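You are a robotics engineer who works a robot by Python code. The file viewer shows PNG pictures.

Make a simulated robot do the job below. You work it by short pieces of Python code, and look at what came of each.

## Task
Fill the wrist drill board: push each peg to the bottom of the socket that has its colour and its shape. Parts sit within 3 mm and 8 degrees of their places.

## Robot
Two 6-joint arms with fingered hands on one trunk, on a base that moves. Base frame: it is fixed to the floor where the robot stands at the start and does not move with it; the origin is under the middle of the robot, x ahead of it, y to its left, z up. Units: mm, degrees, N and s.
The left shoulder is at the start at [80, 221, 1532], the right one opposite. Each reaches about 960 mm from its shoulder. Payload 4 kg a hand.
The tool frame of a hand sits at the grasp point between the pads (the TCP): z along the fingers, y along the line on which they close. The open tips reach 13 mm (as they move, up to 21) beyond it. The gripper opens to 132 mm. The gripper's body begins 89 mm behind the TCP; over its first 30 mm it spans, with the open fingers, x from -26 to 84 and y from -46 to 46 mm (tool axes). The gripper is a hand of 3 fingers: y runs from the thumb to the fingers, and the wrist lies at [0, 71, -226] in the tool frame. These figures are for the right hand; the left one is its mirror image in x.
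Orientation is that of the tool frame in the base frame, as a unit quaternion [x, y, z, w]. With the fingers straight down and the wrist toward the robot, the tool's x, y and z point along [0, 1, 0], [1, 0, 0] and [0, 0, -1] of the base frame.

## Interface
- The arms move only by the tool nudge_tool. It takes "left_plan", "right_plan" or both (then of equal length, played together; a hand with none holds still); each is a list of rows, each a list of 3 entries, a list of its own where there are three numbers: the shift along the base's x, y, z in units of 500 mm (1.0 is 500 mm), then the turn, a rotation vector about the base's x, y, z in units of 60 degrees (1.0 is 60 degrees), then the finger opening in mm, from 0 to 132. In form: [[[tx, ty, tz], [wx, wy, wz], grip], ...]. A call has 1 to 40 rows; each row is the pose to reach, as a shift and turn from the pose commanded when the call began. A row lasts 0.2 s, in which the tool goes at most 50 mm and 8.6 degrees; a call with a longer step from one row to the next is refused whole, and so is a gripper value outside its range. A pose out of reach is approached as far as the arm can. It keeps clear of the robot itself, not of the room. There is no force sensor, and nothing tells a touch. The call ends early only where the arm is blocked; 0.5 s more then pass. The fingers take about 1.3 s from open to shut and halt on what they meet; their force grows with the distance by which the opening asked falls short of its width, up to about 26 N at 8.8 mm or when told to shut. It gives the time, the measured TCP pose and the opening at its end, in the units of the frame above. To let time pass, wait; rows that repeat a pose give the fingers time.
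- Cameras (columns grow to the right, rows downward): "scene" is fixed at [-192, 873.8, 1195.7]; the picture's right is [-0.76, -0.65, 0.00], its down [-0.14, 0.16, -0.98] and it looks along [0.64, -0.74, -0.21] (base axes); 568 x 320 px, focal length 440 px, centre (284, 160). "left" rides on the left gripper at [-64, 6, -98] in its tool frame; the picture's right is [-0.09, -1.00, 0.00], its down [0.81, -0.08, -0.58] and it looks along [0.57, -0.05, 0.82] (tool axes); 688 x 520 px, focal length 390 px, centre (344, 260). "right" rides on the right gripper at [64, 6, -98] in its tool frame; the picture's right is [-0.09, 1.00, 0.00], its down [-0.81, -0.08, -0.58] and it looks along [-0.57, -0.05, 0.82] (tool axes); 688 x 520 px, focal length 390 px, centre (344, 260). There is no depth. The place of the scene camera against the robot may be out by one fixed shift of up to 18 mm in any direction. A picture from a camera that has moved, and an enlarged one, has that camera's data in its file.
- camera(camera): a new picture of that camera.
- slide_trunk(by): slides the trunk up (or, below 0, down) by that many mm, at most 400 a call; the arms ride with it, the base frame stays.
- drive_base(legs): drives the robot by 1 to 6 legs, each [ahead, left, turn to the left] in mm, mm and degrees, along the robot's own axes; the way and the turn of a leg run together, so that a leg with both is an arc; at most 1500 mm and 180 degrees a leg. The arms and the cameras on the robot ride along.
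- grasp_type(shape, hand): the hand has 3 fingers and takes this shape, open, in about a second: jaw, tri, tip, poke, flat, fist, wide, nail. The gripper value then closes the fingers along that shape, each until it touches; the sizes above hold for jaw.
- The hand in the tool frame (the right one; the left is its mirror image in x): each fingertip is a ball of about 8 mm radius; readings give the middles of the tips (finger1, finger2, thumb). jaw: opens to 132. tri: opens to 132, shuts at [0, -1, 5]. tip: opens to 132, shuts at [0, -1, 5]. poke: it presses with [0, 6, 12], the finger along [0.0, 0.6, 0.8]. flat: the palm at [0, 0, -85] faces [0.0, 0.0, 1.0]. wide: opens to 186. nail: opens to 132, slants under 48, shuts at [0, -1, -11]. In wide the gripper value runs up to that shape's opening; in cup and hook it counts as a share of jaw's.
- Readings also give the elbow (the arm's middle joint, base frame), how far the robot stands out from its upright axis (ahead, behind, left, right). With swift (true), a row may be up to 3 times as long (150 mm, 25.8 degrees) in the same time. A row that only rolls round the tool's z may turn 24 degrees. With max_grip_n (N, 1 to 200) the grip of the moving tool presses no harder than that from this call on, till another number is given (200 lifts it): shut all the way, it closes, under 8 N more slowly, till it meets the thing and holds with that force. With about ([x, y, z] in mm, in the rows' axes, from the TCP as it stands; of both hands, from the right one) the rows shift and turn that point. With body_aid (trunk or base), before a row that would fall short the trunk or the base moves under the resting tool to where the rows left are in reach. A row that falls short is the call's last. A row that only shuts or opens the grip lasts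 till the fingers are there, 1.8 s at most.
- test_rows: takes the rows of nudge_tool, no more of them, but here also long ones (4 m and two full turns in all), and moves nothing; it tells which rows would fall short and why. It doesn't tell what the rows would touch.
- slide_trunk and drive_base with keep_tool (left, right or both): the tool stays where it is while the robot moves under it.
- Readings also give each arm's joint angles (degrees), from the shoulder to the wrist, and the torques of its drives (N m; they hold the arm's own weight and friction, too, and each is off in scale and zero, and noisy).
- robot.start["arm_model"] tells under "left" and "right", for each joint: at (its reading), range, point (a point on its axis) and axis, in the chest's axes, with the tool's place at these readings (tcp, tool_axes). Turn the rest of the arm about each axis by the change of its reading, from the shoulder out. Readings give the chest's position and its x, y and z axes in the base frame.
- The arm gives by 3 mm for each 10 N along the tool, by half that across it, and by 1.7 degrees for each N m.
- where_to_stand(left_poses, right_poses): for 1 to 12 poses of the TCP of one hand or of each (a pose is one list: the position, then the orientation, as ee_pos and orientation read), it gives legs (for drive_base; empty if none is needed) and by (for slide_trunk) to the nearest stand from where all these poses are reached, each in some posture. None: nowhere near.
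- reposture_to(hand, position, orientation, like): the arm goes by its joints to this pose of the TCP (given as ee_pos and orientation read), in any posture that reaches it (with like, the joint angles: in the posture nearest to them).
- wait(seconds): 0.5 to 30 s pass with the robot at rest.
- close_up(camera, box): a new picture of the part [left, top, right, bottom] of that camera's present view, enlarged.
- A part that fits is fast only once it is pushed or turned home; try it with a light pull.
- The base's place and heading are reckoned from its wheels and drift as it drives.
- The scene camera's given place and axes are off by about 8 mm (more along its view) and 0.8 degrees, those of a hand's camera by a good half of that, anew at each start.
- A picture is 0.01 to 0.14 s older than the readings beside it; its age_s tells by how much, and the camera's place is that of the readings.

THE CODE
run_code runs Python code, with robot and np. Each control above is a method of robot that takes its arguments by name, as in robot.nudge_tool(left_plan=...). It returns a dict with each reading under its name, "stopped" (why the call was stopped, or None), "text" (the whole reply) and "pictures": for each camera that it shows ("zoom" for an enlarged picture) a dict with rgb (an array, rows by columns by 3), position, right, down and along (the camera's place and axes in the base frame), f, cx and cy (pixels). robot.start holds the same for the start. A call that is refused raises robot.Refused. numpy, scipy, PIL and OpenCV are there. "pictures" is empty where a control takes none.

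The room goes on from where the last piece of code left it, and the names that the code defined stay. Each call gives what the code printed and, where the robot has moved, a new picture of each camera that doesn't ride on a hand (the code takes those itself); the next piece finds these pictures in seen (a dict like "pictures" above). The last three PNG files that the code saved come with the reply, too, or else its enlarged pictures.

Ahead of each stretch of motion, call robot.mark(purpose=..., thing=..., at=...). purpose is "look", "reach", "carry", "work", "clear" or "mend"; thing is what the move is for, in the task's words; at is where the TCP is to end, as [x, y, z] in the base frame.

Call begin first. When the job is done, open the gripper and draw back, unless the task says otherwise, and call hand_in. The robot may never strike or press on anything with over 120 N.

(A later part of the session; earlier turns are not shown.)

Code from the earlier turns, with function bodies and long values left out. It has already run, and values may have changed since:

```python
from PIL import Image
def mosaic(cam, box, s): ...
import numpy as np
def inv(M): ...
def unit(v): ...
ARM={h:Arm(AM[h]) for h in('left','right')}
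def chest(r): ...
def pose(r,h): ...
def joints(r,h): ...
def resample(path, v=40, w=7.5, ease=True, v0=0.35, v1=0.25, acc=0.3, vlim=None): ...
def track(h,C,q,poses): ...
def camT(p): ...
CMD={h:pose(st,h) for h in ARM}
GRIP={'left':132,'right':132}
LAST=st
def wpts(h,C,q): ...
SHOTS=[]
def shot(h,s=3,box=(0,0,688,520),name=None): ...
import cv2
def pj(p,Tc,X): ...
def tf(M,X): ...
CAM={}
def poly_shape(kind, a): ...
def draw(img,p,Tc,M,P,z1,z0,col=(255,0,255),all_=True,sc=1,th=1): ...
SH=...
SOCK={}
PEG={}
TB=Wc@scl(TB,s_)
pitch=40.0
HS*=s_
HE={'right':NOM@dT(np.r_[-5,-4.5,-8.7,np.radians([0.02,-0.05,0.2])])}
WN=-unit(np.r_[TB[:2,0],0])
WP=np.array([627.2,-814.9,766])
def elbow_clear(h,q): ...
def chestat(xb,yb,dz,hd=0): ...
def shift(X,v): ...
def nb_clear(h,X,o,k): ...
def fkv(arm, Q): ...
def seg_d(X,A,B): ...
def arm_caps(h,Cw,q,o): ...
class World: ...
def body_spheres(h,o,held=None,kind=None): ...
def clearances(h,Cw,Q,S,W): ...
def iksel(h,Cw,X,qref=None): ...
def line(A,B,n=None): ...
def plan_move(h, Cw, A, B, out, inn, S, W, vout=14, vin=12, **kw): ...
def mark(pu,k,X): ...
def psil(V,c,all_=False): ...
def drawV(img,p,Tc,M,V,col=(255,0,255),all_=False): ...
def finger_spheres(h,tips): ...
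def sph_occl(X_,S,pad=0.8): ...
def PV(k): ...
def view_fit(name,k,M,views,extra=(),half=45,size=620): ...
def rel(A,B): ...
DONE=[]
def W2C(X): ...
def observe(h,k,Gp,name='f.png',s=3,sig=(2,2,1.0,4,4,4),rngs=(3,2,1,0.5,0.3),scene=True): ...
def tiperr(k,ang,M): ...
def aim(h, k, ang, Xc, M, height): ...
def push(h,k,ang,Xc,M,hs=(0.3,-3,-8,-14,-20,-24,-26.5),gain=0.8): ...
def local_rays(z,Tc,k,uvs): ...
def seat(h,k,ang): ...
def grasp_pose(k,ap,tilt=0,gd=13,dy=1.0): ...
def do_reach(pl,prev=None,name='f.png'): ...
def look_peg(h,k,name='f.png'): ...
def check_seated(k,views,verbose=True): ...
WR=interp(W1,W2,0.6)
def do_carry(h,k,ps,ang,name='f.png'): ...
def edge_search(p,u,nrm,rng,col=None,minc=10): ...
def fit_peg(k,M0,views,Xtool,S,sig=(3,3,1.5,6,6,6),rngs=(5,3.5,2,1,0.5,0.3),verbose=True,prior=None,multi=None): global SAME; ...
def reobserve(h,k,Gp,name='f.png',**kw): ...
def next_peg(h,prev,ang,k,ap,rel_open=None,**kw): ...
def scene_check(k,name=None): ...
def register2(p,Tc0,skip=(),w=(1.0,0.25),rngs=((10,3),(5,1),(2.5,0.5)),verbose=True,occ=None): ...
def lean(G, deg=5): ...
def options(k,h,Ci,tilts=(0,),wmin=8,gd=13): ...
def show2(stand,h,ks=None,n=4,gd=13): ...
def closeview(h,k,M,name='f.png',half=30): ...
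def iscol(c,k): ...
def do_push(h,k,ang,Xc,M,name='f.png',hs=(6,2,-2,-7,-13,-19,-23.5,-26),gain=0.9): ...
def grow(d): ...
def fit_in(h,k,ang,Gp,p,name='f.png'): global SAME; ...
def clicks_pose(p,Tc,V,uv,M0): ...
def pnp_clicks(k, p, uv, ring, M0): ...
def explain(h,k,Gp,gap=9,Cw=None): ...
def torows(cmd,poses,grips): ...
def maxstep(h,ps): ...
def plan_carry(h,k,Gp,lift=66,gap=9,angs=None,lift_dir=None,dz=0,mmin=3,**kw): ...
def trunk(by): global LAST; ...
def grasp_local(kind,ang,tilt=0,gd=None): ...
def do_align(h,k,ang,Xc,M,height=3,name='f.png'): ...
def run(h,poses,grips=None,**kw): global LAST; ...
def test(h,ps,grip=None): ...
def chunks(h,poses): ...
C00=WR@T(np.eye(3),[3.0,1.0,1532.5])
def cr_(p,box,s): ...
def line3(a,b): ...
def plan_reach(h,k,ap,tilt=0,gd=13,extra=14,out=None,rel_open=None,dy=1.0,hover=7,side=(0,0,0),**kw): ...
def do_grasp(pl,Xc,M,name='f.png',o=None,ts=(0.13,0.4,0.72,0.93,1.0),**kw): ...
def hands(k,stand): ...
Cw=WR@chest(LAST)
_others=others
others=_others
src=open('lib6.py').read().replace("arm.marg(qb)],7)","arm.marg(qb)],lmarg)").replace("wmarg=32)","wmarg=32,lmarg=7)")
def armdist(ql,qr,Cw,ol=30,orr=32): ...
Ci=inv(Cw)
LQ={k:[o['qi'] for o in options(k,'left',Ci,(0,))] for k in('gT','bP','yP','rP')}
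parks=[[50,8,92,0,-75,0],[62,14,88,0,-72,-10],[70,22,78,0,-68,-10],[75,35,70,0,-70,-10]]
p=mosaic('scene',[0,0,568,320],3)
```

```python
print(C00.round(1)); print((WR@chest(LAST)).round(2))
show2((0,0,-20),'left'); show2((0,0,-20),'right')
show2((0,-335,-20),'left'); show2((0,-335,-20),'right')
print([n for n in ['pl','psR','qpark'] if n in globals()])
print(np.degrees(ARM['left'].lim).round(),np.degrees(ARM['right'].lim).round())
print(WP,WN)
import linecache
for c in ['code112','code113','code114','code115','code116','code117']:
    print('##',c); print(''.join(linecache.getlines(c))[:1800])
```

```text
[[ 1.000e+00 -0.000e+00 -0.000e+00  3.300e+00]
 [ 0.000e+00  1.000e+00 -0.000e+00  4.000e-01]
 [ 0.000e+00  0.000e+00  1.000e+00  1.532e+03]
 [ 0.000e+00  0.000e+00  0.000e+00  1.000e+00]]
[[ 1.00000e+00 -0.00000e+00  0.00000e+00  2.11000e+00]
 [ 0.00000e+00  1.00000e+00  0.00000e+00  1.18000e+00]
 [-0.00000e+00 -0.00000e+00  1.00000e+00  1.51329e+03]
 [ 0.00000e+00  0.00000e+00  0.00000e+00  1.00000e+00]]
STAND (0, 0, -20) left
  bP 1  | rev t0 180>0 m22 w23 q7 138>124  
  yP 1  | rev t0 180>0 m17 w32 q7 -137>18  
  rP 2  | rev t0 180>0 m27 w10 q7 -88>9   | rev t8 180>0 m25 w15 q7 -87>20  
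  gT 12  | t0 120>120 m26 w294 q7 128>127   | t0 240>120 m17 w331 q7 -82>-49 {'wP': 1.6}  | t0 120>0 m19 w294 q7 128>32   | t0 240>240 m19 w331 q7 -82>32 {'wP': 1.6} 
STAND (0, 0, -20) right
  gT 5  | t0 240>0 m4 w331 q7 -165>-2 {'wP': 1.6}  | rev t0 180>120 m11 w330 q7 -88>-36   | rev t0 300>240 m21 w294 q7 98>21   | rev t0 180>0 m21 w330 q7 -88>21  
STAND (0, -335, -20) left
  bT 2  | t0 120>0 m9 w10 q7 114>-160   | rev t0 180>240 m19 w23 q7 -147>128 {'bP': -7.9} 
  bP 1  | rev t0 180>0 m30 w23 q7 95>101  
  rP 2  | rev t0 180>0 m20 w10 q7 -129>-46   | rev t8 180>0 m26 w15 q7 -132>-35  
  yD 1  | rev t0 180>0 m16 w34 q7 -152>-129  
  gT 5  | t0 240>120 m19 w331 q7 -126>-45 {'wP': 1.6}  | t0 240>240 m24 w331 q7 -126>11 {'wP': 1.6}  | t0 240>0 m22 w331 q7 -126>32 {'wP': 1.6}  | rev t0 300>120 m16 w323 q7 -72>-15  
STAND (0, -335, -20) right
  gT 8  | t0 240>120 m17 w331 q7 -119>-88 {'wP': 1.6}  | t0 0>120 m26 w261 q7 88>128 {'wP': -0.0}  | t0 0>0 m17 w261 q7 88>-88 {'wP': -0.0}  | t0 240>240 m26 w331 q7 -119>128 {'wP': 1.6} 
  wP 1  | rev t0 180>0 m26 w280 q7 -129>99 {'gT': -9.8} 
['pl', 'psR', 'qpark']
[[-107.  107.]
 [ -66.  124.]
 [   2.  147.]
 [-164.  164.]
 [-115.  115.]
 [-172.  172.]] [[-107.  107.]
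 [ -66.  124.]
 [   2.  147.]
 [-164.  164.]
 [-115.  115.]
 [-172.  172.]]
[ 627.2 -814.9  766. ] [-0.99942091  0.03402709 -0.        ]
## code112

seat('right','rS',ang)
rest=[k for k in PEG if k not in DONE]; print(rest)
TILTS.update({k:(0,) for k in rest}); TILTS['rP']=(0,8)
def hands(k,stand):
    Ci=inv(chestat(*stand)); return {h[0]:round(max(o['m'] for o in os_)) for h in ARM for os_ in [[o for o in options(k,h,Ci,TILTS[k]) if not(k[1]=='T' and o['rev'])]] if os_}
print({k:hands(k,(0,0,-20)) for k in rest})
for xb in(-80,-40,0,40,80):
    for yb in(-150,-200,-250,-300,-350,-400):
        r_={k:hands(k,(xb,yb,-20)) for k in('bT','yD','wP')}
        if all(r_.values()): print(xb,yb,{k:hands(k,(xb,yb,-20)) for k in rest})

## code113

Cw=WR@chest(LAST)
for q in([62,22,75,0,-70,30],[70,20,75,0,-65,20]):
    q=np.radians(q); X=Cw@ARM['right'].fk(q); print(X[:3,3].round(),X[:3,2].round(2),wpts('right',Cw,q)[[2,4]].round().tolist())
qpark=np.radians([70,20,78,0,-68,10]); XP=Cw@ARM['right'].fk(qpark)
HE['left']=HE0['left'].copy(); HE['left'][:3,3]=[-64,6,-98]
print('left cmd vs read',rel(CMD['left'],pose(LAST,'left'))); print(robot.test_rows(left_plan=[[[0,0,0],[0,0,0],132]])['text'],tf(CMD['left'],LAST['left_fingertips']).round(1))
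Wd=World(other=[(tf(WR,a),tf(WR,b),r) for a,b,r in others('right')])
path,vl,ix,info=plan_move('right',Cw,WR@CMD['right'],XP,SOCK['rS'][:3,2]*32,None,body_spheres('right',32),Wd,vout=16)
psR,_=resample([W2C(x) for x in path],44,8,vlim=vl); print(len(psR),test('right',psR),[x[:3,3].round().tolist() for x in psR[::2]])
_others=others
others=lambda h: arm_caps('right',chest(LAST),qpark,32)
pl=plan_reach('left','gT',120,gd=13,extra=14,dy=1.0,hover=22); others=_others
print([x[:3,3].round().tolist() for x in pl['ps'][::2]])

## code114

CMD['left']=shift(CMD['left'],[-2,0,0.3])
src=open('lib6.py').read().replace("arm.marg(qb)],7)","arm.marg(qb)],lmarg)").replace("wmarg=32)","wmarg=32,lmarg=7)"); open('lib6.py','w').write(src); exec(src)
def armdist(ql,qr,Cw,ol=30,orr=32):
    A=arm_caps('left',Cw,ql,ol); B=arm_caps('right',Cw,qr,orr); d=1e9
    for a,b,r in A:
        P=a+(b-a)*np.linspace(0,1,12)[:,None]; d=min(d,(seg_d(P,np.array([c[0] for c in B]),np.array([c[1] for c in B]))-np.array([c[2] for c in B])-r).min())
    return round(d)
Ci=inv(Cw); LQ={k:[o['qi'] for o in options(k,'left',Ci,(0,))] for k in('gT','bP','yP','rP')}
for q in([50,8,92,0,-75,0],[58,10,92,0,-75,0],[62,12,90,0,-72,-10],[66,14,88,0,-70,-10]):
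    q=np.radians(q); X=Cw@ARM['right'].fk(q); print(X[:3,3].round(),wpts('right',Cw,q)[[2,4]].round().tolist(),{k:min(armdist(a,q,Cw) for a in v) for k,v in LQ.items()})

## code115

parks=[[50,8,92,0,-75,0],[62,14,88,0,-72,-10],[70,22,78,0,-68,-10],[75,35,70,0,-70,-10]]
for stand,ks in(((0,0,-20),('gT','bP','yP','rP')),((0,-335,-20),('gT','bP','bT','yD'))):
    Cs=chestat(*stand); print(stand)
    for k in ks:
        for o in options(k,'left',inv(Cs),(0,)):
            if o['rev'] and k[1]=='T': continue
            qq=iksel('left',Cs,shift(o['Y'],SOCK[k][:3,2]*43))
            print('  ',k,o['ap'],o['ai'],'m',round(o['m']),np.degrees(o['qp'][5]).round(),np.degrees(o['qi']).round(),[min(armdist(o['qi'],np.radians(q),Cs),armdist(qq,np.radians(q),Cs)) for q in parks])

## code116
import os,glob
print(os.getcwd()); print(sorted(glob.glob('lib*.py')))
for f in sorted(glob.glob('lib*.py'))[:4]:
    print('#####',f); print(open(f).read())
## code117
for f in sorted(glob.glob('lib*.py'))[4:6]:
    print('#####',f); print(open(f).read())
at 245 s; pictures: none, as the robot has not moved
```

```python
work=[]
for stand,ks in(((0,0,-20),(('gT',120,120),('yP',180,0),('rP',180,0))),((0,-335,-20),(('bP',180,0),('bT',120,0),('yD',180,0)))):
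    Cs=chestat(*stand)
    for k,ap,ai in ks:
        o=[o for o in options(k,'left',inv(Cs),(0,)) if o['ap']==ap and o['ai']==ai][0]
        qq=iksel('left',Cs,shift(o['Y'],SOCK[k][:3,2]*43)); work.append((k,Cs,o['qi'],qq,o['qp']))
        print(k,np.degrees(o['qp']).round(),np.degrees(o['qi']).round(),wpts('left',Cs,o['qi'])[[2,4]].round().tolist(),'elbow',round(elbow_clear('left',o['qi'])),round(elbow_clear('left',qq)),round(elbow_clear('left',o['qp'])))
Sb=body_spheres('right',32); W0=World()
qnow=joints(LAST,'right'); Xnow=WR@CMD['right']
res_=[]
import itertools
for q0,q1,q2 in itertools.product(range(20,90,8),range(10,70,8),range(50,130,10)):
    q=np.radians([q0,q1,q2,10,-75,30]); X=chestat(0,0,-20)@ARM['right'].fk(q)
    if X[2,3]<980 or X[0,3]>520: continue
    ds=[min(armdist(a,q,Cs),armdist(b,q,Cs)) for k,Cs,a,b,_ in work[3:]]
    if min(ds)<70: continue
    ds0=[min(armdist(a,q,Cs),armdist(b,q,Cs)) for k,Cs,a,b,_ in work[:3]]
    c=[np.array(clearances('right',Cs,q[None],Sb,W0)[:4]).ravel().round() for Cs in(chestat(0,0,-20),chestat(0,-335,-20))]
    res_.append((np.linalg.norm(X[:3,3]-Xnow[:3,3]),(q0,q1,q2),X[:3,3].round(),ds0+ds,np.minimum(*c)))
res_.sort(key=lambda a:a[0])
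for r_ in res_[:20]: print(round(r_[0]),*r_[1:])
```

```text
gT [-55.  -7.  93.  30. -58. 128.] [-75.   4.  73.  -8. -24. 127.] [[97.0, 159.0, 1141.0], [179.0, -156.0, 1028.0]] elbow 173 170 187
yP [ -26.   13.   69.  -26.  -50. -138.] [-38.  17.  68.  31. -90.  18.] [[197.0, 130.0, 1166.0], [465.0, -77.0, 1104.0]] elbow 268 239 267
rP [-32.  33.  38. -43. -66. -89.] [-52.   4.  84.   7. -82.  10.] [[118.0, 173.0, 1141.0], [328.0, -95.0, 1089.0]] elbow 198 187 351
bP [ 33.  26.  50.  41. -67.  96.] [-65. -23. 104.  -3. -50. 101.] [[33.0, -10.0, 1153.0], [171.0, -311.0, 1059.0]] elbow 183 174 385
bT [ 34.  30.  43.  37. -50. 115.] [ -72.   24.   50.  -48.  -61. -160.] [[139.0, -294.0, 1187.0], [239.0, -597.0, 1060.0]] elbow 209 208 407
yD [  -4.    6.   79.  -17.  -48. -153.] [ -85.   25.   38.  -69.  -71. -129.] [[96.0, -307.0, 1189.0], [121.0, -594.0, 1001.0]] elbow 166 159 248
558 (60, 42, 50) [ 452. -885. 1043.] [206, 269, 263, 282, 87, 159] [277.  96.  95. 381.]
597 (68, 42, 50) [ 356. -930. 1043.] [220, 269, 278, 282, 103, 157] [307. 180. 171. 374.]
608 (76, 34, 60) [ 247. -932. 1023.] [186, 269, 267, 282, 74, 105] [295. 281. 237. 328.]
615 (60, 42, 60) [ 467. -912. 1130.] [206, 269, 263, 282, 87, 159] [356.  88.  56. 381.]
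640 (76, 42, 50) [ 255. -962. 1043.] [226, 269, 278, 282, 120, 157] [331. 271. 249. 364.]
648 (60, 50, 50) [ 481. -935. 1154.] [249, 269, 278, 282, 135, 201] [390.  72.  26. 413.]
652 (68, 42, 60) [ 367. -959. 1130.] [220, 269, 278, 282, 103, 157] [377. 174. 125. 374.]
653 (84, 34, 60) [ 146. -948. 1023.] [192, 269, 278, 282, 93, 106] [314. 372. 241. 317.]
658 (76, 34, 70) [ 253. -958. 1111.] [186, 269, 267, 282, 74, 105] [348. 277. 228. 328.]
669 (60, 42, 70) [ 474. -924. 1222.] [206, 269, 263, 282, 87, 159] [376.  87.  22. 381.]
684 (84, 42, 50) [ 150. -979. 1042.] [231, 269, 278, 282, 137, 158] [350. 368. 256. 353.]
685 (68, 50, 50) [ 377. -984. 1154.] [255, 269, 278, 282, 149, 201] [418. 162. 105. 405.]
693 (76, 42, 60) [ 262. -991. 1130.] [226, 269, 278, 282, 120, 157] [382. 267. 214. 364.]
700 (84, 34, 70) [ 149. -975. 1111.] [192, 269, 278, 282, 93, 106] [356. 371. 241. 317.]
704 (68, 42, 70) [ 372. -972. 1221.] [220, 269, 278, 282, 103, 157] [377. 174. 110. 374.]
704 (76, 34, 80) [ 256. -970. 1203.] [186, 269, 267, 282, 74, 105] [348. 278. 214. 328.]
705 (60, 50, 60) [ 490. -951. 1244.] [249, 269, 278, 282, 135, 201] [417.  70.   5. 413.]
719 (60, 42, 80) [ 473. -923. 1314.] [206, 269, 263, 282, 87, 159] [376.  94.  28. 381.]
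725 (76, 50, 50) [  268. -1018.  1153.] [259, 269, 278, 282, 163, 201] [421. 259. 201. 395.]
735 (84, 42, 60) [  153. -1009.  1129.] [231, 269, 278, 282, 137, 158] [390. 366. 256. 353.]
at 245 s; pictures: none, as the robot has not moved
```

```python
res_=[]
for q0,q1,q2 in itertools.product(range(30,90,5),range(0,45,4),range(50,130,6)):
    q=np.radians([q0,q1,q2,30,-80,30]); X=chestat(0,0,-20)@ARM['right'].fk(q)
    if X[2,3]<985 or X[0,3]>500: continue
    ds0=[min(armdist(a,q,Cs),armdist(b,q,Cs)) for k,Cs,a,b,_ in work[:1]]
    if min(ds0)<85: continue
    c=[np.array(clearances('right',Cs,q[None],Sb,W0)[:4]).ravel().round() for Cs in(chestat(0,0,-20),chestat(0,-335,-20))]
    res_.append((np.linalg.norm(X[:3,3]-Xnow[:3,3]),(q0,q1,q2),X[:3,3].round(),X[:3,2].round(2),ds0,np.minimum(*c)))
res_.sort(key=lambda a:a[0])
for r_ in res_[:14]: print(round(r_[0]),*r_[1:])
o=options('wP','right',inv(chestat(0,-335,-20)),(0,))[0]; print(np.degrees(o['qp']).round(),np.degrees(o['qi']).round(),wpts('right',chestat(0,-335,-20),o['qp'])[[2,4]].round(),elbow_clear('right',o['qp']),elbow_clear('right',o['qi']))
```

```text
432 (60, 20, 80) [ 462. -757. 1022.] [ 0.45 -0.66 -0.6 ] [87] [166. 127. 143. 268.]
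447 (60, 24, 74) [ 471. -772. 1017.] [ 0.43 -0.65 -0.63] [111] [178. 116. 141. 291.]
455 (65, 20, 80) [ 414. -788. 1022.] [ 0.39 -0.7  -0.6 ] [92] [195. 168. 167. 265.]
461 (60, 28, 68) [ 479. -786. 1014.] [ 0.42 -0.63 -0.65] [129] [188. 105. 138. 313.]
463 (60, 20, 86) [ 469. -768. 1074.] [ 0.47 -0.72 -0.51] [87] [255. 126. 104. 268.]
470 (65, 24, 74) [ 422. -804. 1017.] [ 0.38 -0.68 -0.63] [117] [206. 159. 164. 287.]
474 (60, 32, 62) [ 486. -799. 1013.] [ 0.41 -0.61 -0.68] [149] [198.  95. 127. 334.]
478 (60, 24, 80) [ 478. -785. 1069.] [ 0.46 -0.7  -0.54] [111] [256. 114.  99. 291.]
480 (70, 20, 80) [ 363. -815. 1022.] [ 0.32 -0.73 -0.6 ] [97] [227. 212. 199. 261.]
484 (65, 28, 68) [ 428. -819. 1014.] [ 0.37 -0.66 -0.65] [139] [217. 149. 160. 309.]
485 (65, 20, 86) [ 419. -800. 1074.] [ 0.41 -0.75 -0.51] [92] [264. 167. 134. 265.]
486 (60, 36, 56) [ 493. -810. 1014.] [ 0.4  -0.59 -0.71] [171] [207.  86. 116. 353.]
493 (60, 28, 74) [ 487. -801. 1065.] [ 0.46 -0.68 -0.57] [129] [259. 102.  95. 313.]
494 (60, 20, 92) [ 472. -775. 1128.] [ 0.5  -0.76 -0.42] [87] [294. 123.  73. 268.]
[ -67.   10.   73.  -30.  -54. -130.] [-17.  13.  82.  35. -83. 100.] [[ 122. -459. 1150.]
 [ 253. -150. 1074.]] 191.5059910185873 276.1475590325642
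at 245 s; pictures: none, as the robot has not moved
```

```python
Cw=WR@chest(LAST)
qpark=np.radians([65,24,76,25,-88,45]); XP=Cw@ARM['right'].fk(qpark); print(XP[:3,3].round(),XP[:3,2].round(2),[min(armdist(a,qpark,Cs),armdist(b,qpark,Cs)) for k,Cs,a,b,_ in work[:3]])
print([np.array(clearances('right',Cs,qpark[None],Sb,W0)[:4]).ravel().round() for Cs in(chestat(0,0,-20),chestat(0,-335,-20))])
Wd=World(other=[(tf(WR,a),tf(WR,b),r) for a,b,r in others('right')])
path,vl,ix,info=plan_move('right',Cw,WR@CMD['right'],XP,SOCK['rS'][:3,2]*32,None,body_spheres('right',31),Wd,vout=16)
psR,usR=resample([W2C(x) for x in path],44,8,vlim=vl); print(len(psR),test('right',psR),[x[:3,3].round().tolist() for x in psR])
print(nb_clear('right',WR@CMD['right'],31,'rS'))
others=lambda h: arm_caps('right',chest(LAST),qpark,32)
try: pl=plan_reach('left','gT',120,gd=13,extra=16,dy=1.0,hover=20,lmarg=3)
finally: others=_others
print([x[:3,3].round().tolist() for x in pl['ps']]); print(np.round(pl['gr']))
```

```text
[ 380. -786. 1003.] [ 0.18 -0.61 -0.77] [117, 248, 205]
[array([196., 187., 183., 287.]), array([316., 176., 183., 287.])]
{'near': 5, 'near_mid': 32, 'wall': 189, 'far': 183, 'col': 35, 'lim': 14, 'q6': -88, 'len': 452, 'zmax': 1003, 'cost': 283}
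15 every row is in reach calls 1 steps 43.4 4.2 turn 43.0 [[376.0, -355.0, 889.0], [370.0, -355.0, 900.0], [361.0, -356.0, 915.0], [357.0, -371.0, 931.0], [356.0, -400.0, 944.0], [357.0, -440.0, 954.0], [360.0, -483.0, 960.0], [363.0, -526.0, 966.0], [365.0, -569.0, 972.0], [368.0, -612.0, 978.0], [371.0, -655.0, 984.0], [373.0, -698.0, 990.0], [376.0, -739.0, 996.0], [378.0, -769.0, 1000.0], [379.0, -786.0, 1003.0]]
{}
{'near': 22, 'near_mid': 22, 'wall': 94, 'far': 187, 'col': 67, 'lim': 0, 'q6': -66, 'len': 757, 'zmax': 924, 'cost': 955}
rows 22 every row is in reach calls 1 steps 42.2 5.9 turn 84.0 open 26.2 nb {} wall 294.8 q [-54.  -7.  93.  30. -58. 128.]
[[440.0, 578.0, 910.0], [436.0, 551.0, 891.0], [429.0, 514.0, 872.0], [421.0, 475.0, 860.0], [412.0, 434.0, 854.0], [403.0, 393.0, 852.0], [393.0, 352.0, 854.0], [383.0, 312.0, 860.0], [372.0, 272.0, 868.0], [361.0, 232.0, 877.0], [350.0, 192.0, 884.0], [339.0, 151.0, 890.0], [328.0, 111.0, 895.0], [316.0, 71.0, 899.0], [304.0, 30.0, 903.0], [293.0, -10.0, 906.0], [283.0, -46.0, 909.0], [275.0, -75.0, 910.0], [269.0, -97.0, 910.0], [264.0, -113.0, 908.0], [263.0, -117.0, 900.0], [263.0, -117.0, 895.0]]
[132. 125. 113. 102.  91.  80.  69.  59.  48.  38.  27.  26.  26.  26.
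  26.  26.  26.  26.  26.  26.  26.  26.]
at 245 s; pictures: scene
```

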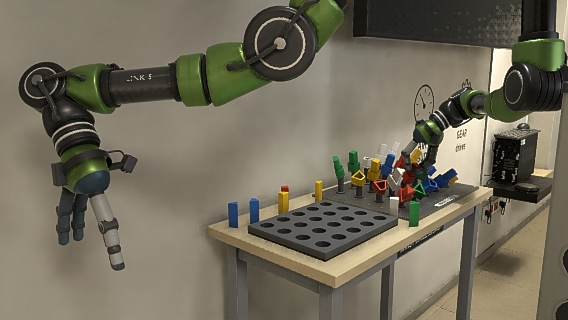

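```python
def level(h,ps,zs):
    # keep the wrist joints, move the arm so that the TCP has these heights
    C=chest(LAST); qs=track(h,C,joints(LAST,h),ps); out=[]
    for X,q,z in zip(ps,qs,zs):
        tg=X[:3,3].copy(); tg[2]=z; q=q.copy()
        for _ in range(8):
            Qs=np.vstack([q,q+np.eye(6)[:3]*1e-4]); P=tf(C,fkv(ARM[h],Qs)[1]); J=((P[1:]-P[0])/1e-4).T; q[:3]+=np.linalg.solve(J,tg-P[0])
        out.append(C@ARM[h].fk(q))
    return out
ps=pl['ps']; z=np.array([x[2,3] for x in ps]); zs=z.copy(); zs[:20]=[925,927,929,931,933,934,935,935,935,935,935,934,933,932,930,928,925,921,916,908.5]
ps2=level('left',ps[:19],zs[:19])+ps[19:]
print(test('left',ps2)); Q=track('left',chest(LAST),joints(LAST,'left'),ps2); print(np.degrees(Q).round()[::3])
print([a.round() for a in clearances('left',WR@chest(LAST),Q,body_spheres('left',60),W0)[:2]])
pl['ps']=ps2
mark('clear','rS',psR[-1]); r=run('right',[CMD['right'].copy()]+psR,31)
scene_check('rS','c.png')
```

```text
every row is in reach calls 1 steps 42.1 8.8 turn 84.0
[[  40.   23.   68.  -25. -114.  -42.]
 [  34.    1.   99.  -12. -112.  -22.]
 [  22.  -13.  114.    2. -112.    7.]
 [   5.  -19.  119.   18. -111.   41.]
 [ -16.  -20.  119.   31. -100.   77.]
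 [ -38.  -16.  115.   34.  -82.  108.]
 [ -52.  -10.  107.   29.  -69.  129.]
 [ -54.   -8.  101.   28.  -64.  133.]]
[array([315., 288., 261., 236., 205., 168., 136., 111.,  98.,  89.,  90.,
        92.,  93.,  93.,  93.,  73.,  49.,  37.,  36.,  37.,  31.,  27.]), array([123., 151., 180., 199., 208., 217., 227., 236., 246., 256., 264.,
       265., 268., 271., 275., 280., 285., 288., 292., 294., 295., 295.])]
t 250.1 err [-0.2 -0.4  0.1] [ 0.    0.18 -0.29] open 31.9 q [65.3, 23.6, 0.0, 77.4, 25.1, -88.9, 45.3]
seated rS inl 120 top offset [-0.4   0.71 -0.08] [-0.8 -0.2  0.8]
at 250 s; pictures: scene, c.png
```

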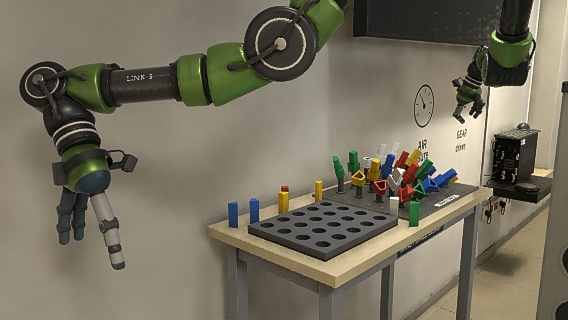

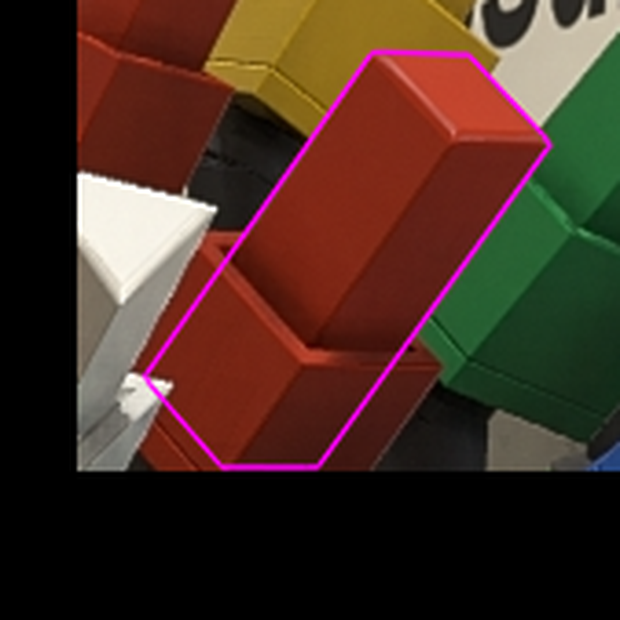

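```python
from scipy.interpolate import CubicSpline
h='left'; C=chest(LAST); A=CMD[h]; B=pl['ps'][-1]
zs=[923,921,919,917,916,915,915,915,915,916,917,918,919,920,920,920,919,918,915]
ps2=level('left',ps[:19],zs)+ps[19:]
P=[A]+ps2; dense=[]
for a,b in zip(P[:-1],P[1:]): dense+=line(a,b,8)[:-1]
dense.append(B); Pp=np.array([x[:3,3] for x in dense]); s=np.r_[0,np.cumsum(np.linalg.norm(np.diff(Pp,axis=0),axis=1))]
vl=np.minimum(44,14+0.25*np.maximum(s[-1]-s-5,0))
ps3,us=resample(dense,44,7.8,vlim=vl); ps3[-1]=B
Q=track(h,C,joints(LAST,h),ps3); print(len(ps3),test(h,ps3)); print(np.degrees(Q).round()[::3]); print([round(elbow_clear(h,q)) for q in Q])
Wl=World(other=[(tf(WR,a),tf(WR,b),r) for a,b,r in others(h)])
print([a.round().min() for a in clearances(h,WR@C,Q,body_spheres(h,60),Wl)[:4]])
pl['ps']=ps3; pl['gr']=list(np.interp(np.arange(len(ps3)),[0,13],[130,pl['o']])); print([x[:3,3].round().tolist() for x in ps3])
```

```text
22 every row is in reach calls 1 steps 43.3 7.6 turn 84.0
[[  40.   28.   60.  -27. -115.  -44.]
 [  36.    6.   92.  -15. -113.  -27.]
 [  25.  -10.  108.   -0. -112.    1.]
 [   8.  -17.  115.   16. -112.   37.]
 [ -14.  -19.  117.   30. -102.   74.]
 [ -37.  -16.  114.   34.  -83.  107.]
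 [ -51.  -10.  107.   29.  -70.  129.]
 [ -54.   -8.  102.   28.  -65.  133.]]
[397, 362, 314, 265, 223, 188, 160, 140, 129, 125, 129, 137, 148, 159, 170, 179, 185, 187, 188, 187, 187, 187]
[np.float64(27.0), np.float64(107.0), np.float64(183.0), np.float64(50.0)]
[[440.0, 586.0, 923.0], [439.0, 571.0, 923.0], [434.0, 539.0, 920.0], [426.0, 499.0, 918.0], [417.0, 456.0, 917.0], [408.0, 414.0, 916.0], [398.0, 372.0, 915.0], [387.0, 330.0, 915.0], [376.0, 288.0, 915.0], [365.0, 246.0, 916.0], [354.0, 204.0, 917.0], [342.0, 163.0, 918.0], [331.0, 121.0, 919.0], [319.0, 79.0, 920.0], [306.0, 38.0, 920.0], [294.0, -4.0, 920.0], [284.0, -42.0, 919.0], [276.0, -72.0, 918.0], [269.0, -95.0, 915.0], [264.0, -112.0, 909.0], [263.0, -117.0, 900.0], [263.0, -117.0, 895.0]]
at 250 s; pictures: scene
```

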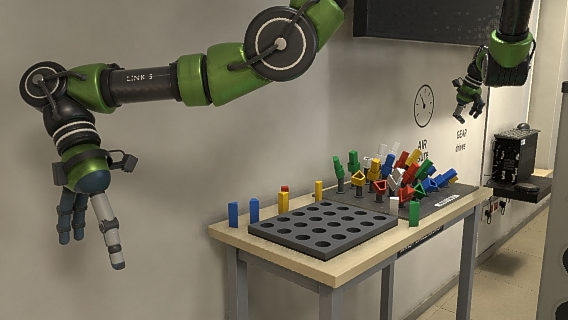

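```python
mark('reach','gT',W2C(pl['X'])); r=run('left',pl['ps'],pl['gr']); print(r['left_fingertips'])
p=shot('left',3); X0=WR@pose(r,'left'); S_=finger_spheres('left',r['left_fingertips'])
print(rel(X0@HE['left'],WR@camT(p)))
def ov(p,Tc,name,sc=0.8):
    img=p['rgb'].copy()
    for k,M in PEG.items(): drawV(img,p,Tc,M,PV(k),(255,0,255))
    for k,M in SOCK.items(): draw(img,p,Tc,M,poly_shape(k[1],SH[k[1]]),0,-HS,(0,255,255))
    for i in range(7):
        for j in range(10):
            X=tf(TB,[i*pitch,j*pitch,0])
            if (X-Tc[:3,3])@Tc[:3,2]>20: cv2.circle(img,tuple(pj(p,Tc,X)[0].astype(int).tolist()),6,(255,255,0),1)
    Image.fromarray(cv2.resize(img,None,fx=sc,fy=sc,interpolation=cv2.INTER_AREA)).save(name)
ov(p,X0@HE['left'],'f.png')
```

```text
t 256.0 err [-1.   0.8  1.1] [ 0.04 -0.1  -0.04] open 25.4 q [-54.7, -8.6, 0.0, 102.4, 28.1, -64.5, 132.8]
[[-12.2, 20.3, 4.8], [11.3, 20.2, 5.0], [-0.1, -21.7, 4.2]]
xyz [-0.59  0.46  2.8 ] rot [-0.08 -0.06  0.06]
at 256 s; pictures: scene, f.png
```

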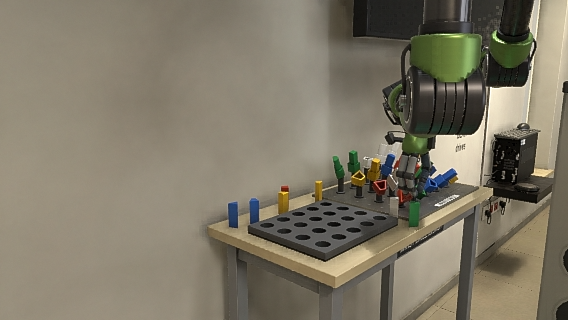

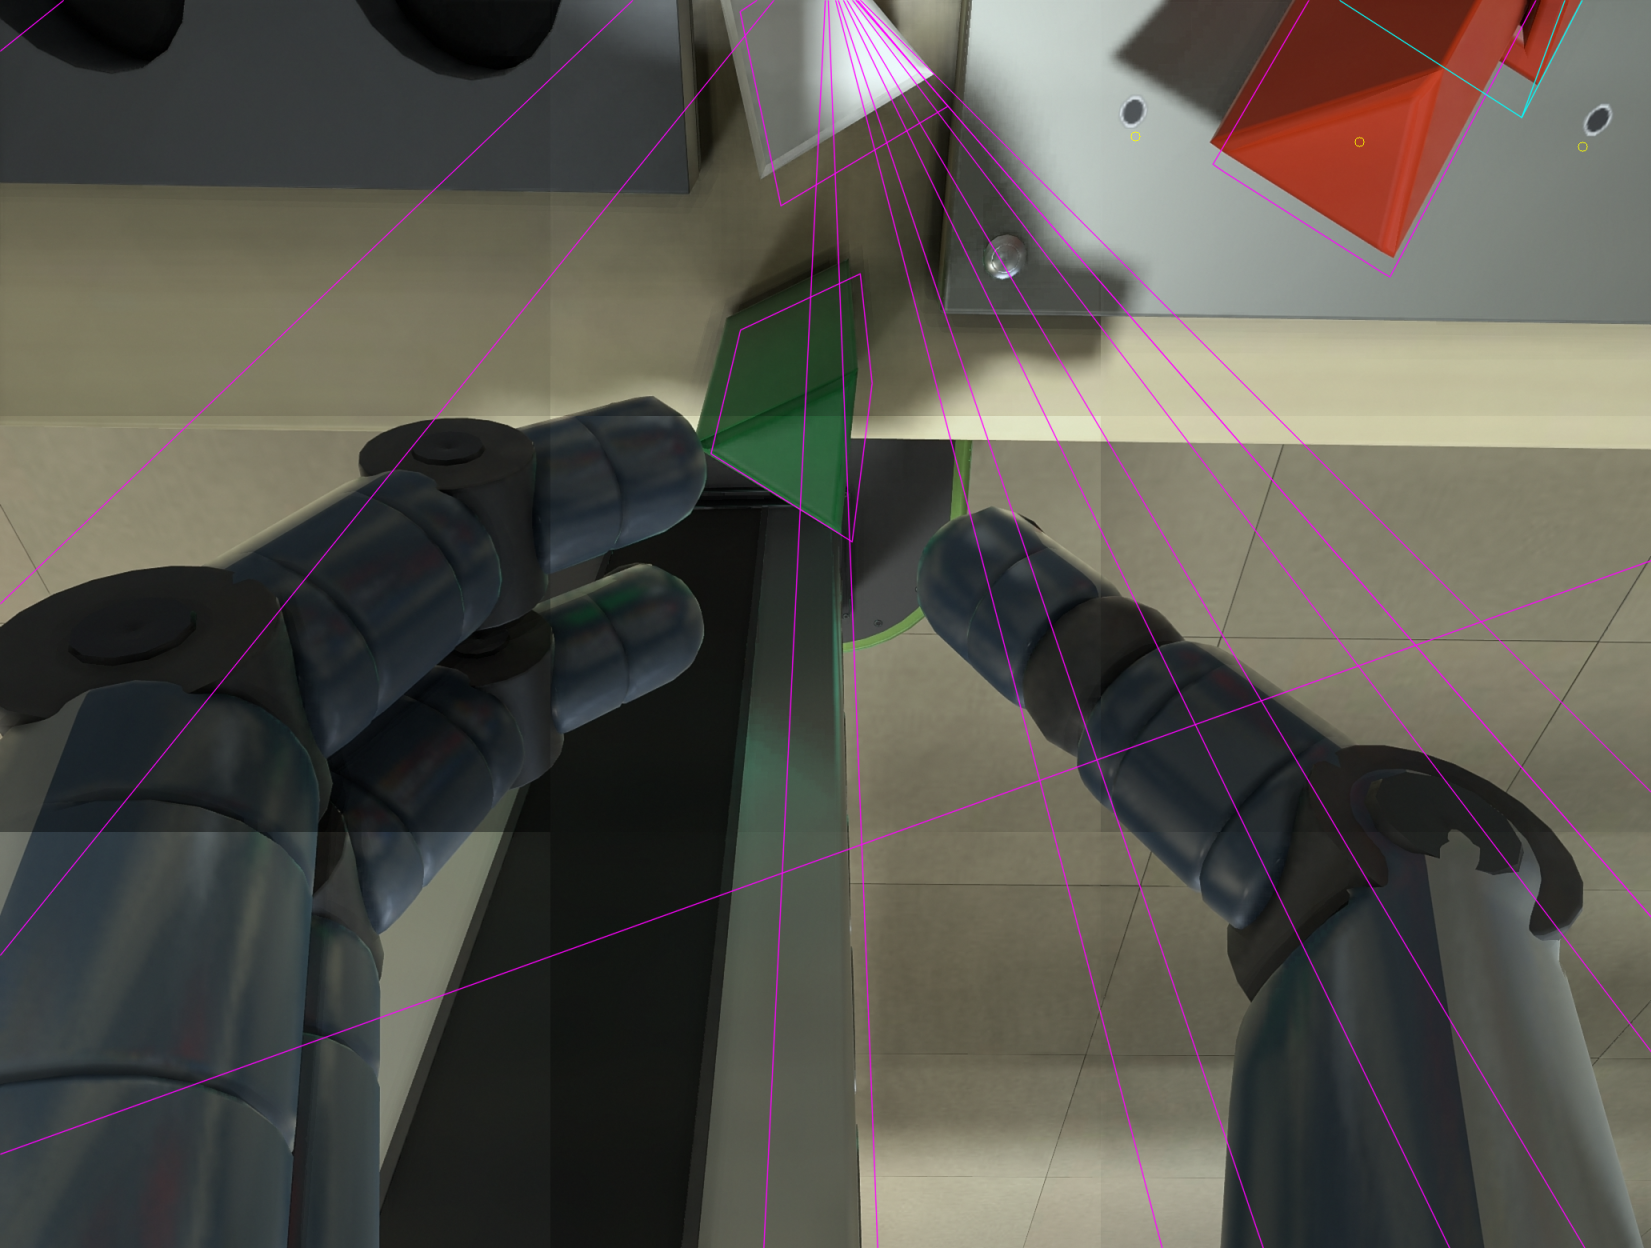

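```python
def ov(p,Tc,name,sc=0.8,tips=None):
    img=p['rgb'].copy()
    def front(M): return ((tf(M,np.array([[0,0,0],[0,0,-62.]]))-Tc[:3,3])@Tc[:3,2]).min()>45
    for k,M in PEG.items():
        if front(M): drawV(img,p,Tc,M,PV(k),(255,0,255))
    for k,M in SOCK.items():
        if front(M): draw(img,p,Tc,M,poly_shape(k[1],SH[k[1]]),0,-HS,(0,255,255))
    for i in range(7):
        for j in range(10):
            X=tf(TB,[i*pitch,j*pitch,0])
            if (X-Tc[:3,3])@Tc[:3,2]>20: cv2.circle(img,tuple(pj(p,Tc,X)[0].astype(int).tolist()),6,(255,255,0),1)
    if tips is not None: drawtips(img,p,HE[p['hand']] if tips is True else tips)
    Image.fromarray(cv2.resize(img,None,fx=sc,fy=sc,interpolation=cv2.INTER_AREA)).save(name)
def drawtips(img,p,he):
    for c in p['read'][p['hand']+'_fingertips']:
        c=np.array(c); d=c-he[:3,3]; L=np.linalg.norm(d); d/=L; a=unit(np.cross(d,[0,1,0])); b=np.cross(d,a); t=np.linspace(0,2*np.pi,60)
        U=pj(p,he,c+8*(np.cos(t)[:,None]*a+np.sin(t)[:,None]*b)); cv2.polylines(img,[U.astype(np.int32)],True,(0,255,0),1,cv2.LINE_AA)
Tc=X0@HE['left']; occ=sph_occl(X0,S_)
Tc=register2(p,Tc,w=(8,0.5),rngs=((35,10),(20,5),(10,3),(5,1),(2.5,.5)),occ=occ)
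Tc=register2(p,Tc,w=(8,0.5),rngs=((8,3),(5,1),(2.5,.5)),occ=occ); print(np.degrees(p['sd'][3:]).round(2))
he=inv(X0)@Tc; print(he[:3,3].round(2),rel(HE['left'],he))
ov(p,Tc,'f.png',tips=he)
# right-hand picture with a like opening, mirrored, for comparison
c=[q for q in SHOTS if q['hand']=='right' and q['f']==p['f'] and q['rgb'].shape==p['rgb'].shape and abs(q['read']['right_opening']-25.4)<3]
print([(q['id'],q['read']['right_opening']) for q in c])
q=min(c,key=lambda q:abs(q['read']['right_opening']-25.4)); img=q['rgb'].copy(); drawtips(img,q,HE['right']); Image.fromarray(cv2.resize(img[:,::-1],None,fx=0.8,fy=0.8,interpolation=cv2.INTER_AREA)).save('g.png'); print(q['read']['right_fingertips'])
```

```text
reg 61 dots 0 n 151 med 0.47 shift [2.1  0.57 6.  ] [ 0.01 -0.03  0.29] sd [0.13 0.23 0.12]
reg 61 dots 0 n 154 med 0.42 shift [-0.16 -0.36 -0.07] [-0.15  0.07  0.02] sd [0.12 0.15 0.1 ]
[0.06 0.04 0.04]
[-60.61   3.73 -93.27] xyz [1.95 0.21 5.93] rot [-0.14  0.04  0.31]
[(10, 26.1), (14, 23.4), (18, 24.0), (22, 28.1), (48, 24.4), (52, 24.2), (56, 27.8)]
[[12.9, 22.1, 5.0], [-12.2, 20.8, 4.5], [-0.3, -23.1, 4.3]]
at 256 s; pictures: f.png, g.png
```

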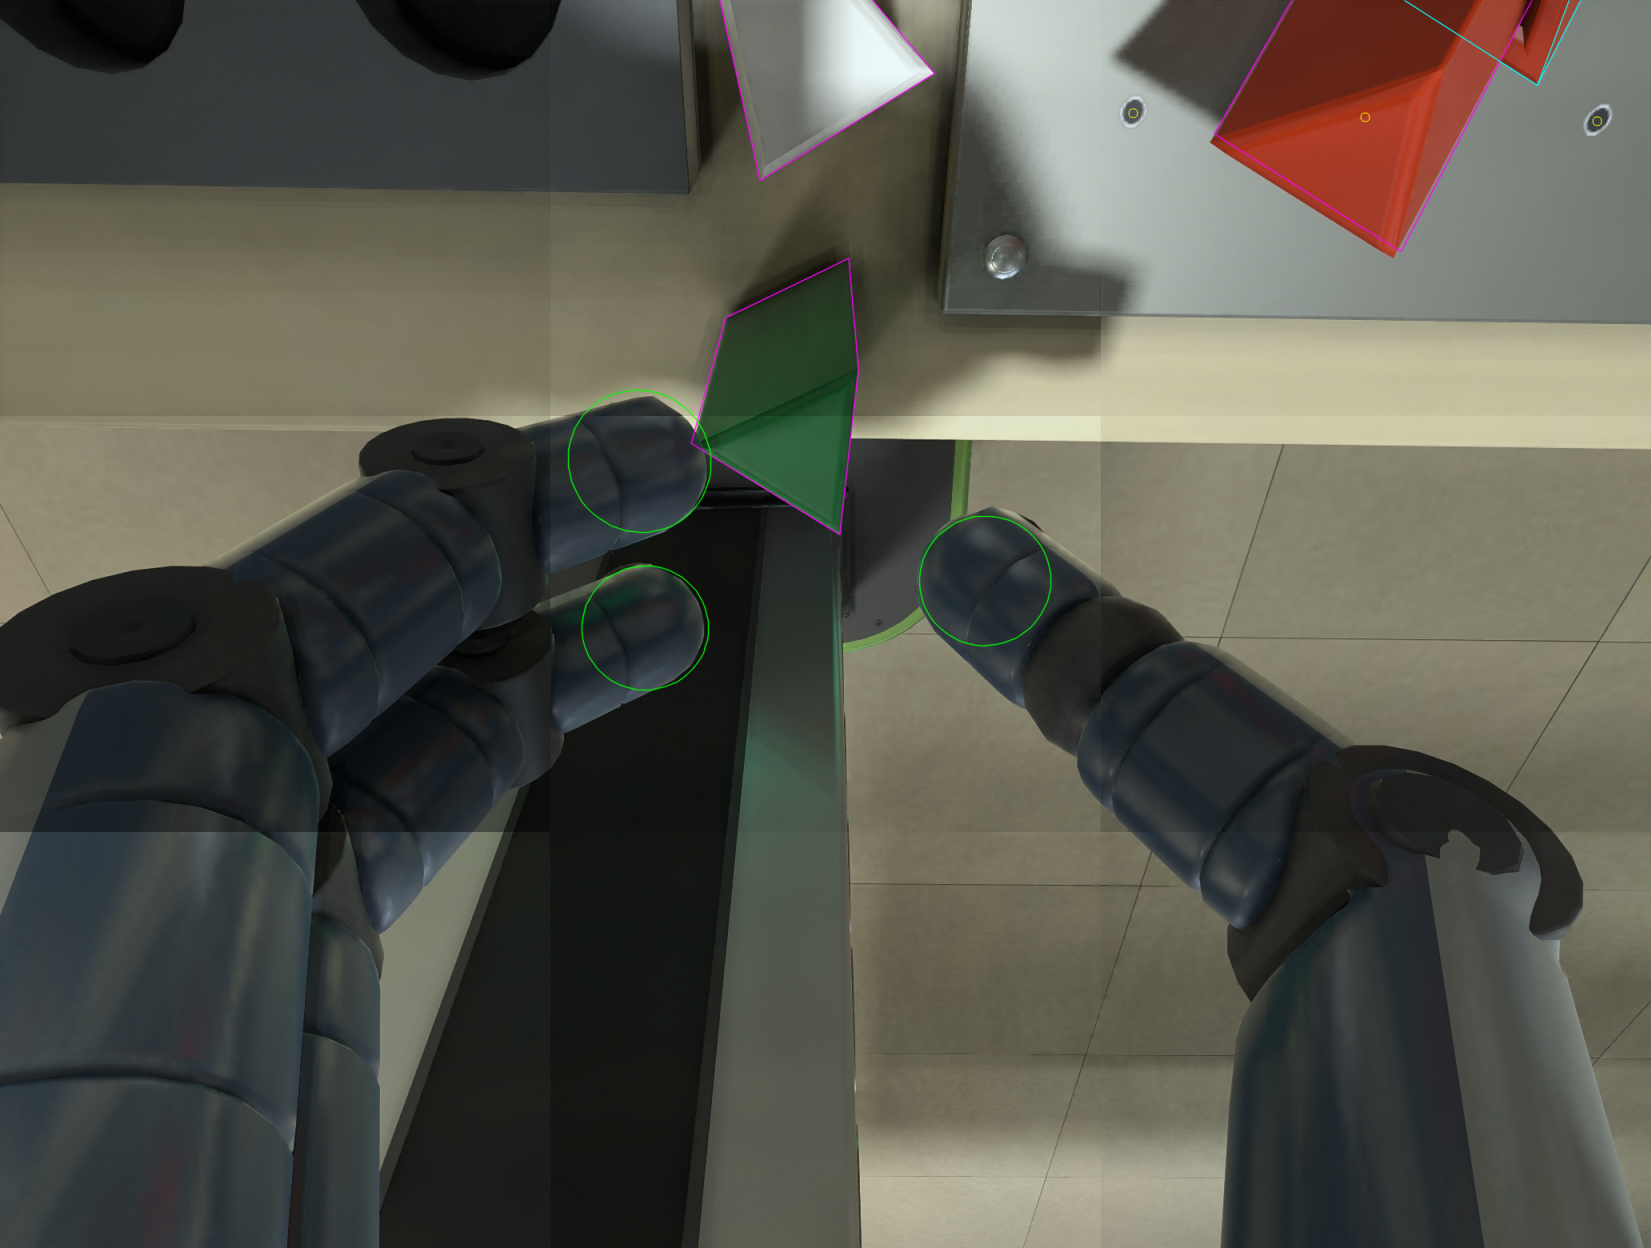

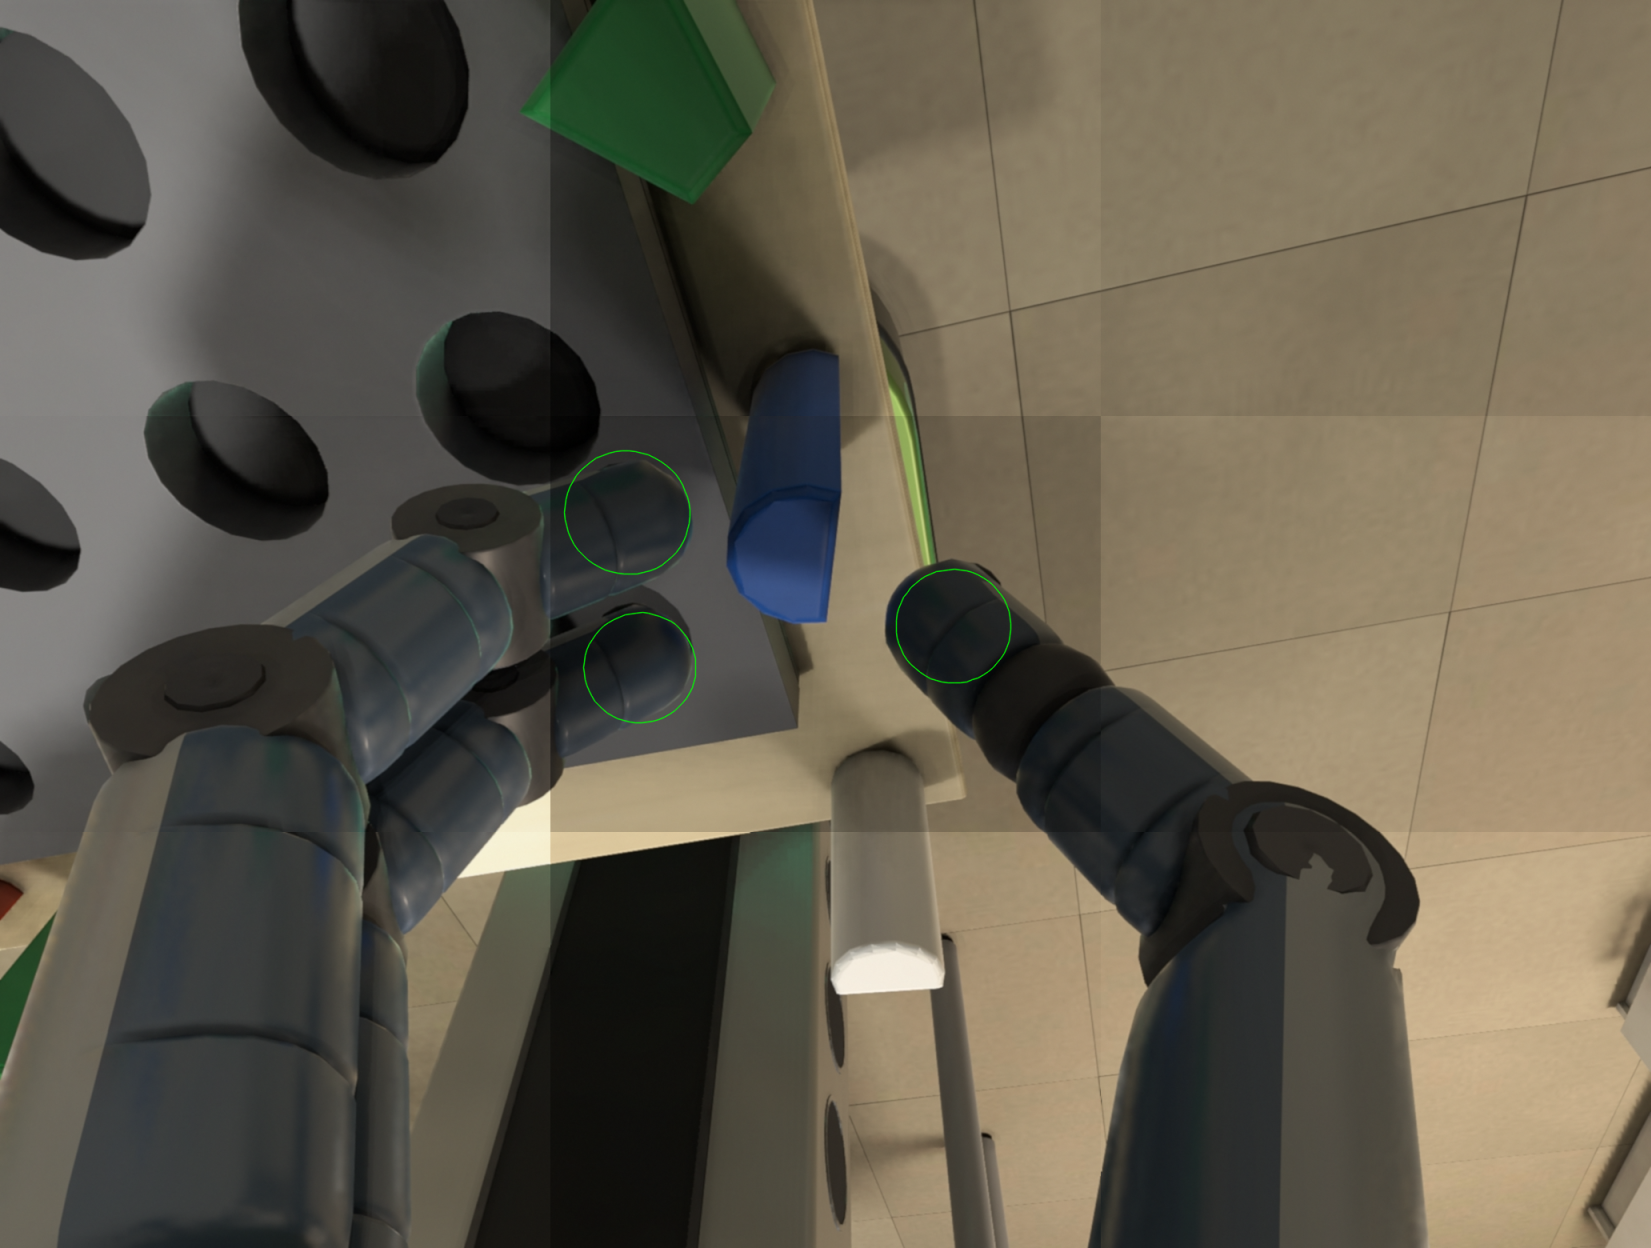

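```python
HE['left']=he.copy(); CAM[p['id']]=Tc; Xc=Tc@inv(HE['left'])
M,_=fit_peg('gT',PEG['gT'],[(p,Tc)],Xc,S_,(1,1,0.3,0.1,0.1,2),(2,1,0.5,0.3)); print('tool-cmd',rel(WR@CMD['left'],Xc),'| peg moved',rel(PEG['gT'],M))
Gp=do_grasp(pl,Xc,M,ts=(0.1,0.3,0.55,0.78,0.94,1.0)); print(Gp.round(2))
ps_,ang=plan_carry('left','gT',Gp,angs=[120,0,240])
```

```text
peg fit n [215] inl 177 med [0.04] sd [0.06 0.08 0.18] [0.06 0.05 0.11]
tool-cmd xyz [ 1.05  0.67 -1.06] rot [-0.05 -0.09  0.04] | peg moved xyz [ 0.18 -0.17 -0.27] rot [0.23 0.04 0.56]
t 259.0 err [-0.9 -1.1  0.3] [ 0.3   0.23 -0.18] open 4.7 q [-54.7, -7.5, 0.0, 93.3, 30.0, -57.4, 129.0]
[[-11.9, 8.5, 5.5], [12.7, 9.8, 4.9], [0.5, -10.0, 2.8]]
reg 62 dots 0 n 73 med 0.13 shift [-1.67  0.52 -1.  ] [0.37 0.28 0.01] sd [0.25 0.22 0.18]
starts [(np.int64(245), 0.0), (np.int64(243), 0.0), (np.int64(243), 0.0), (np.int64(243), 0.0), (np.int64(241), 0.0), (np.int64(202), 2.5), (np.int64(198), 0.4)]
peg fit n [142, 145] inl 244 med [0.023, 0.073] sd [0.03 0.05 0.04] [0.08 0.05 0.09]
tool-cmd xyz [ 0.14 -0.03 -1.01] rot [-0.08 -0.12  0.02] | slip xyz [ 0.6  -0.8   1.13] rot [ 1.97 -3.18 -0.43]
[[  0.51  -0.86   0.     1.03]
 [ -0.86  -0.51   0.07   4.08]
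 [ -0.06  -0.03  -1.   -14.09]
 [  0.     0.     0.     1.  ]]
  option 120 q [-75.   4.  73. -10. -24. 129.] margin 28 wall 312
  option 0 q [-79.  17.  61. -23. -87.  33.] margin 21 wall 314
  option 240 q [-85.  15.  52. -86. -74. -50.] margin 18 wall 306
{'near': 1, 'near_mid': 22, 'wall': 294, 'far': 125, 'col': 99, 'lim': 28, 'q6': -30, 'len': 162, 'zmax': 919, 'cost': 115}
ang 120 rows 14 every row is in reach calls 1 steps 24.7 7.5 turn 50.0 near at bottom {}
at 259 s; pictures: scene, f.png
```

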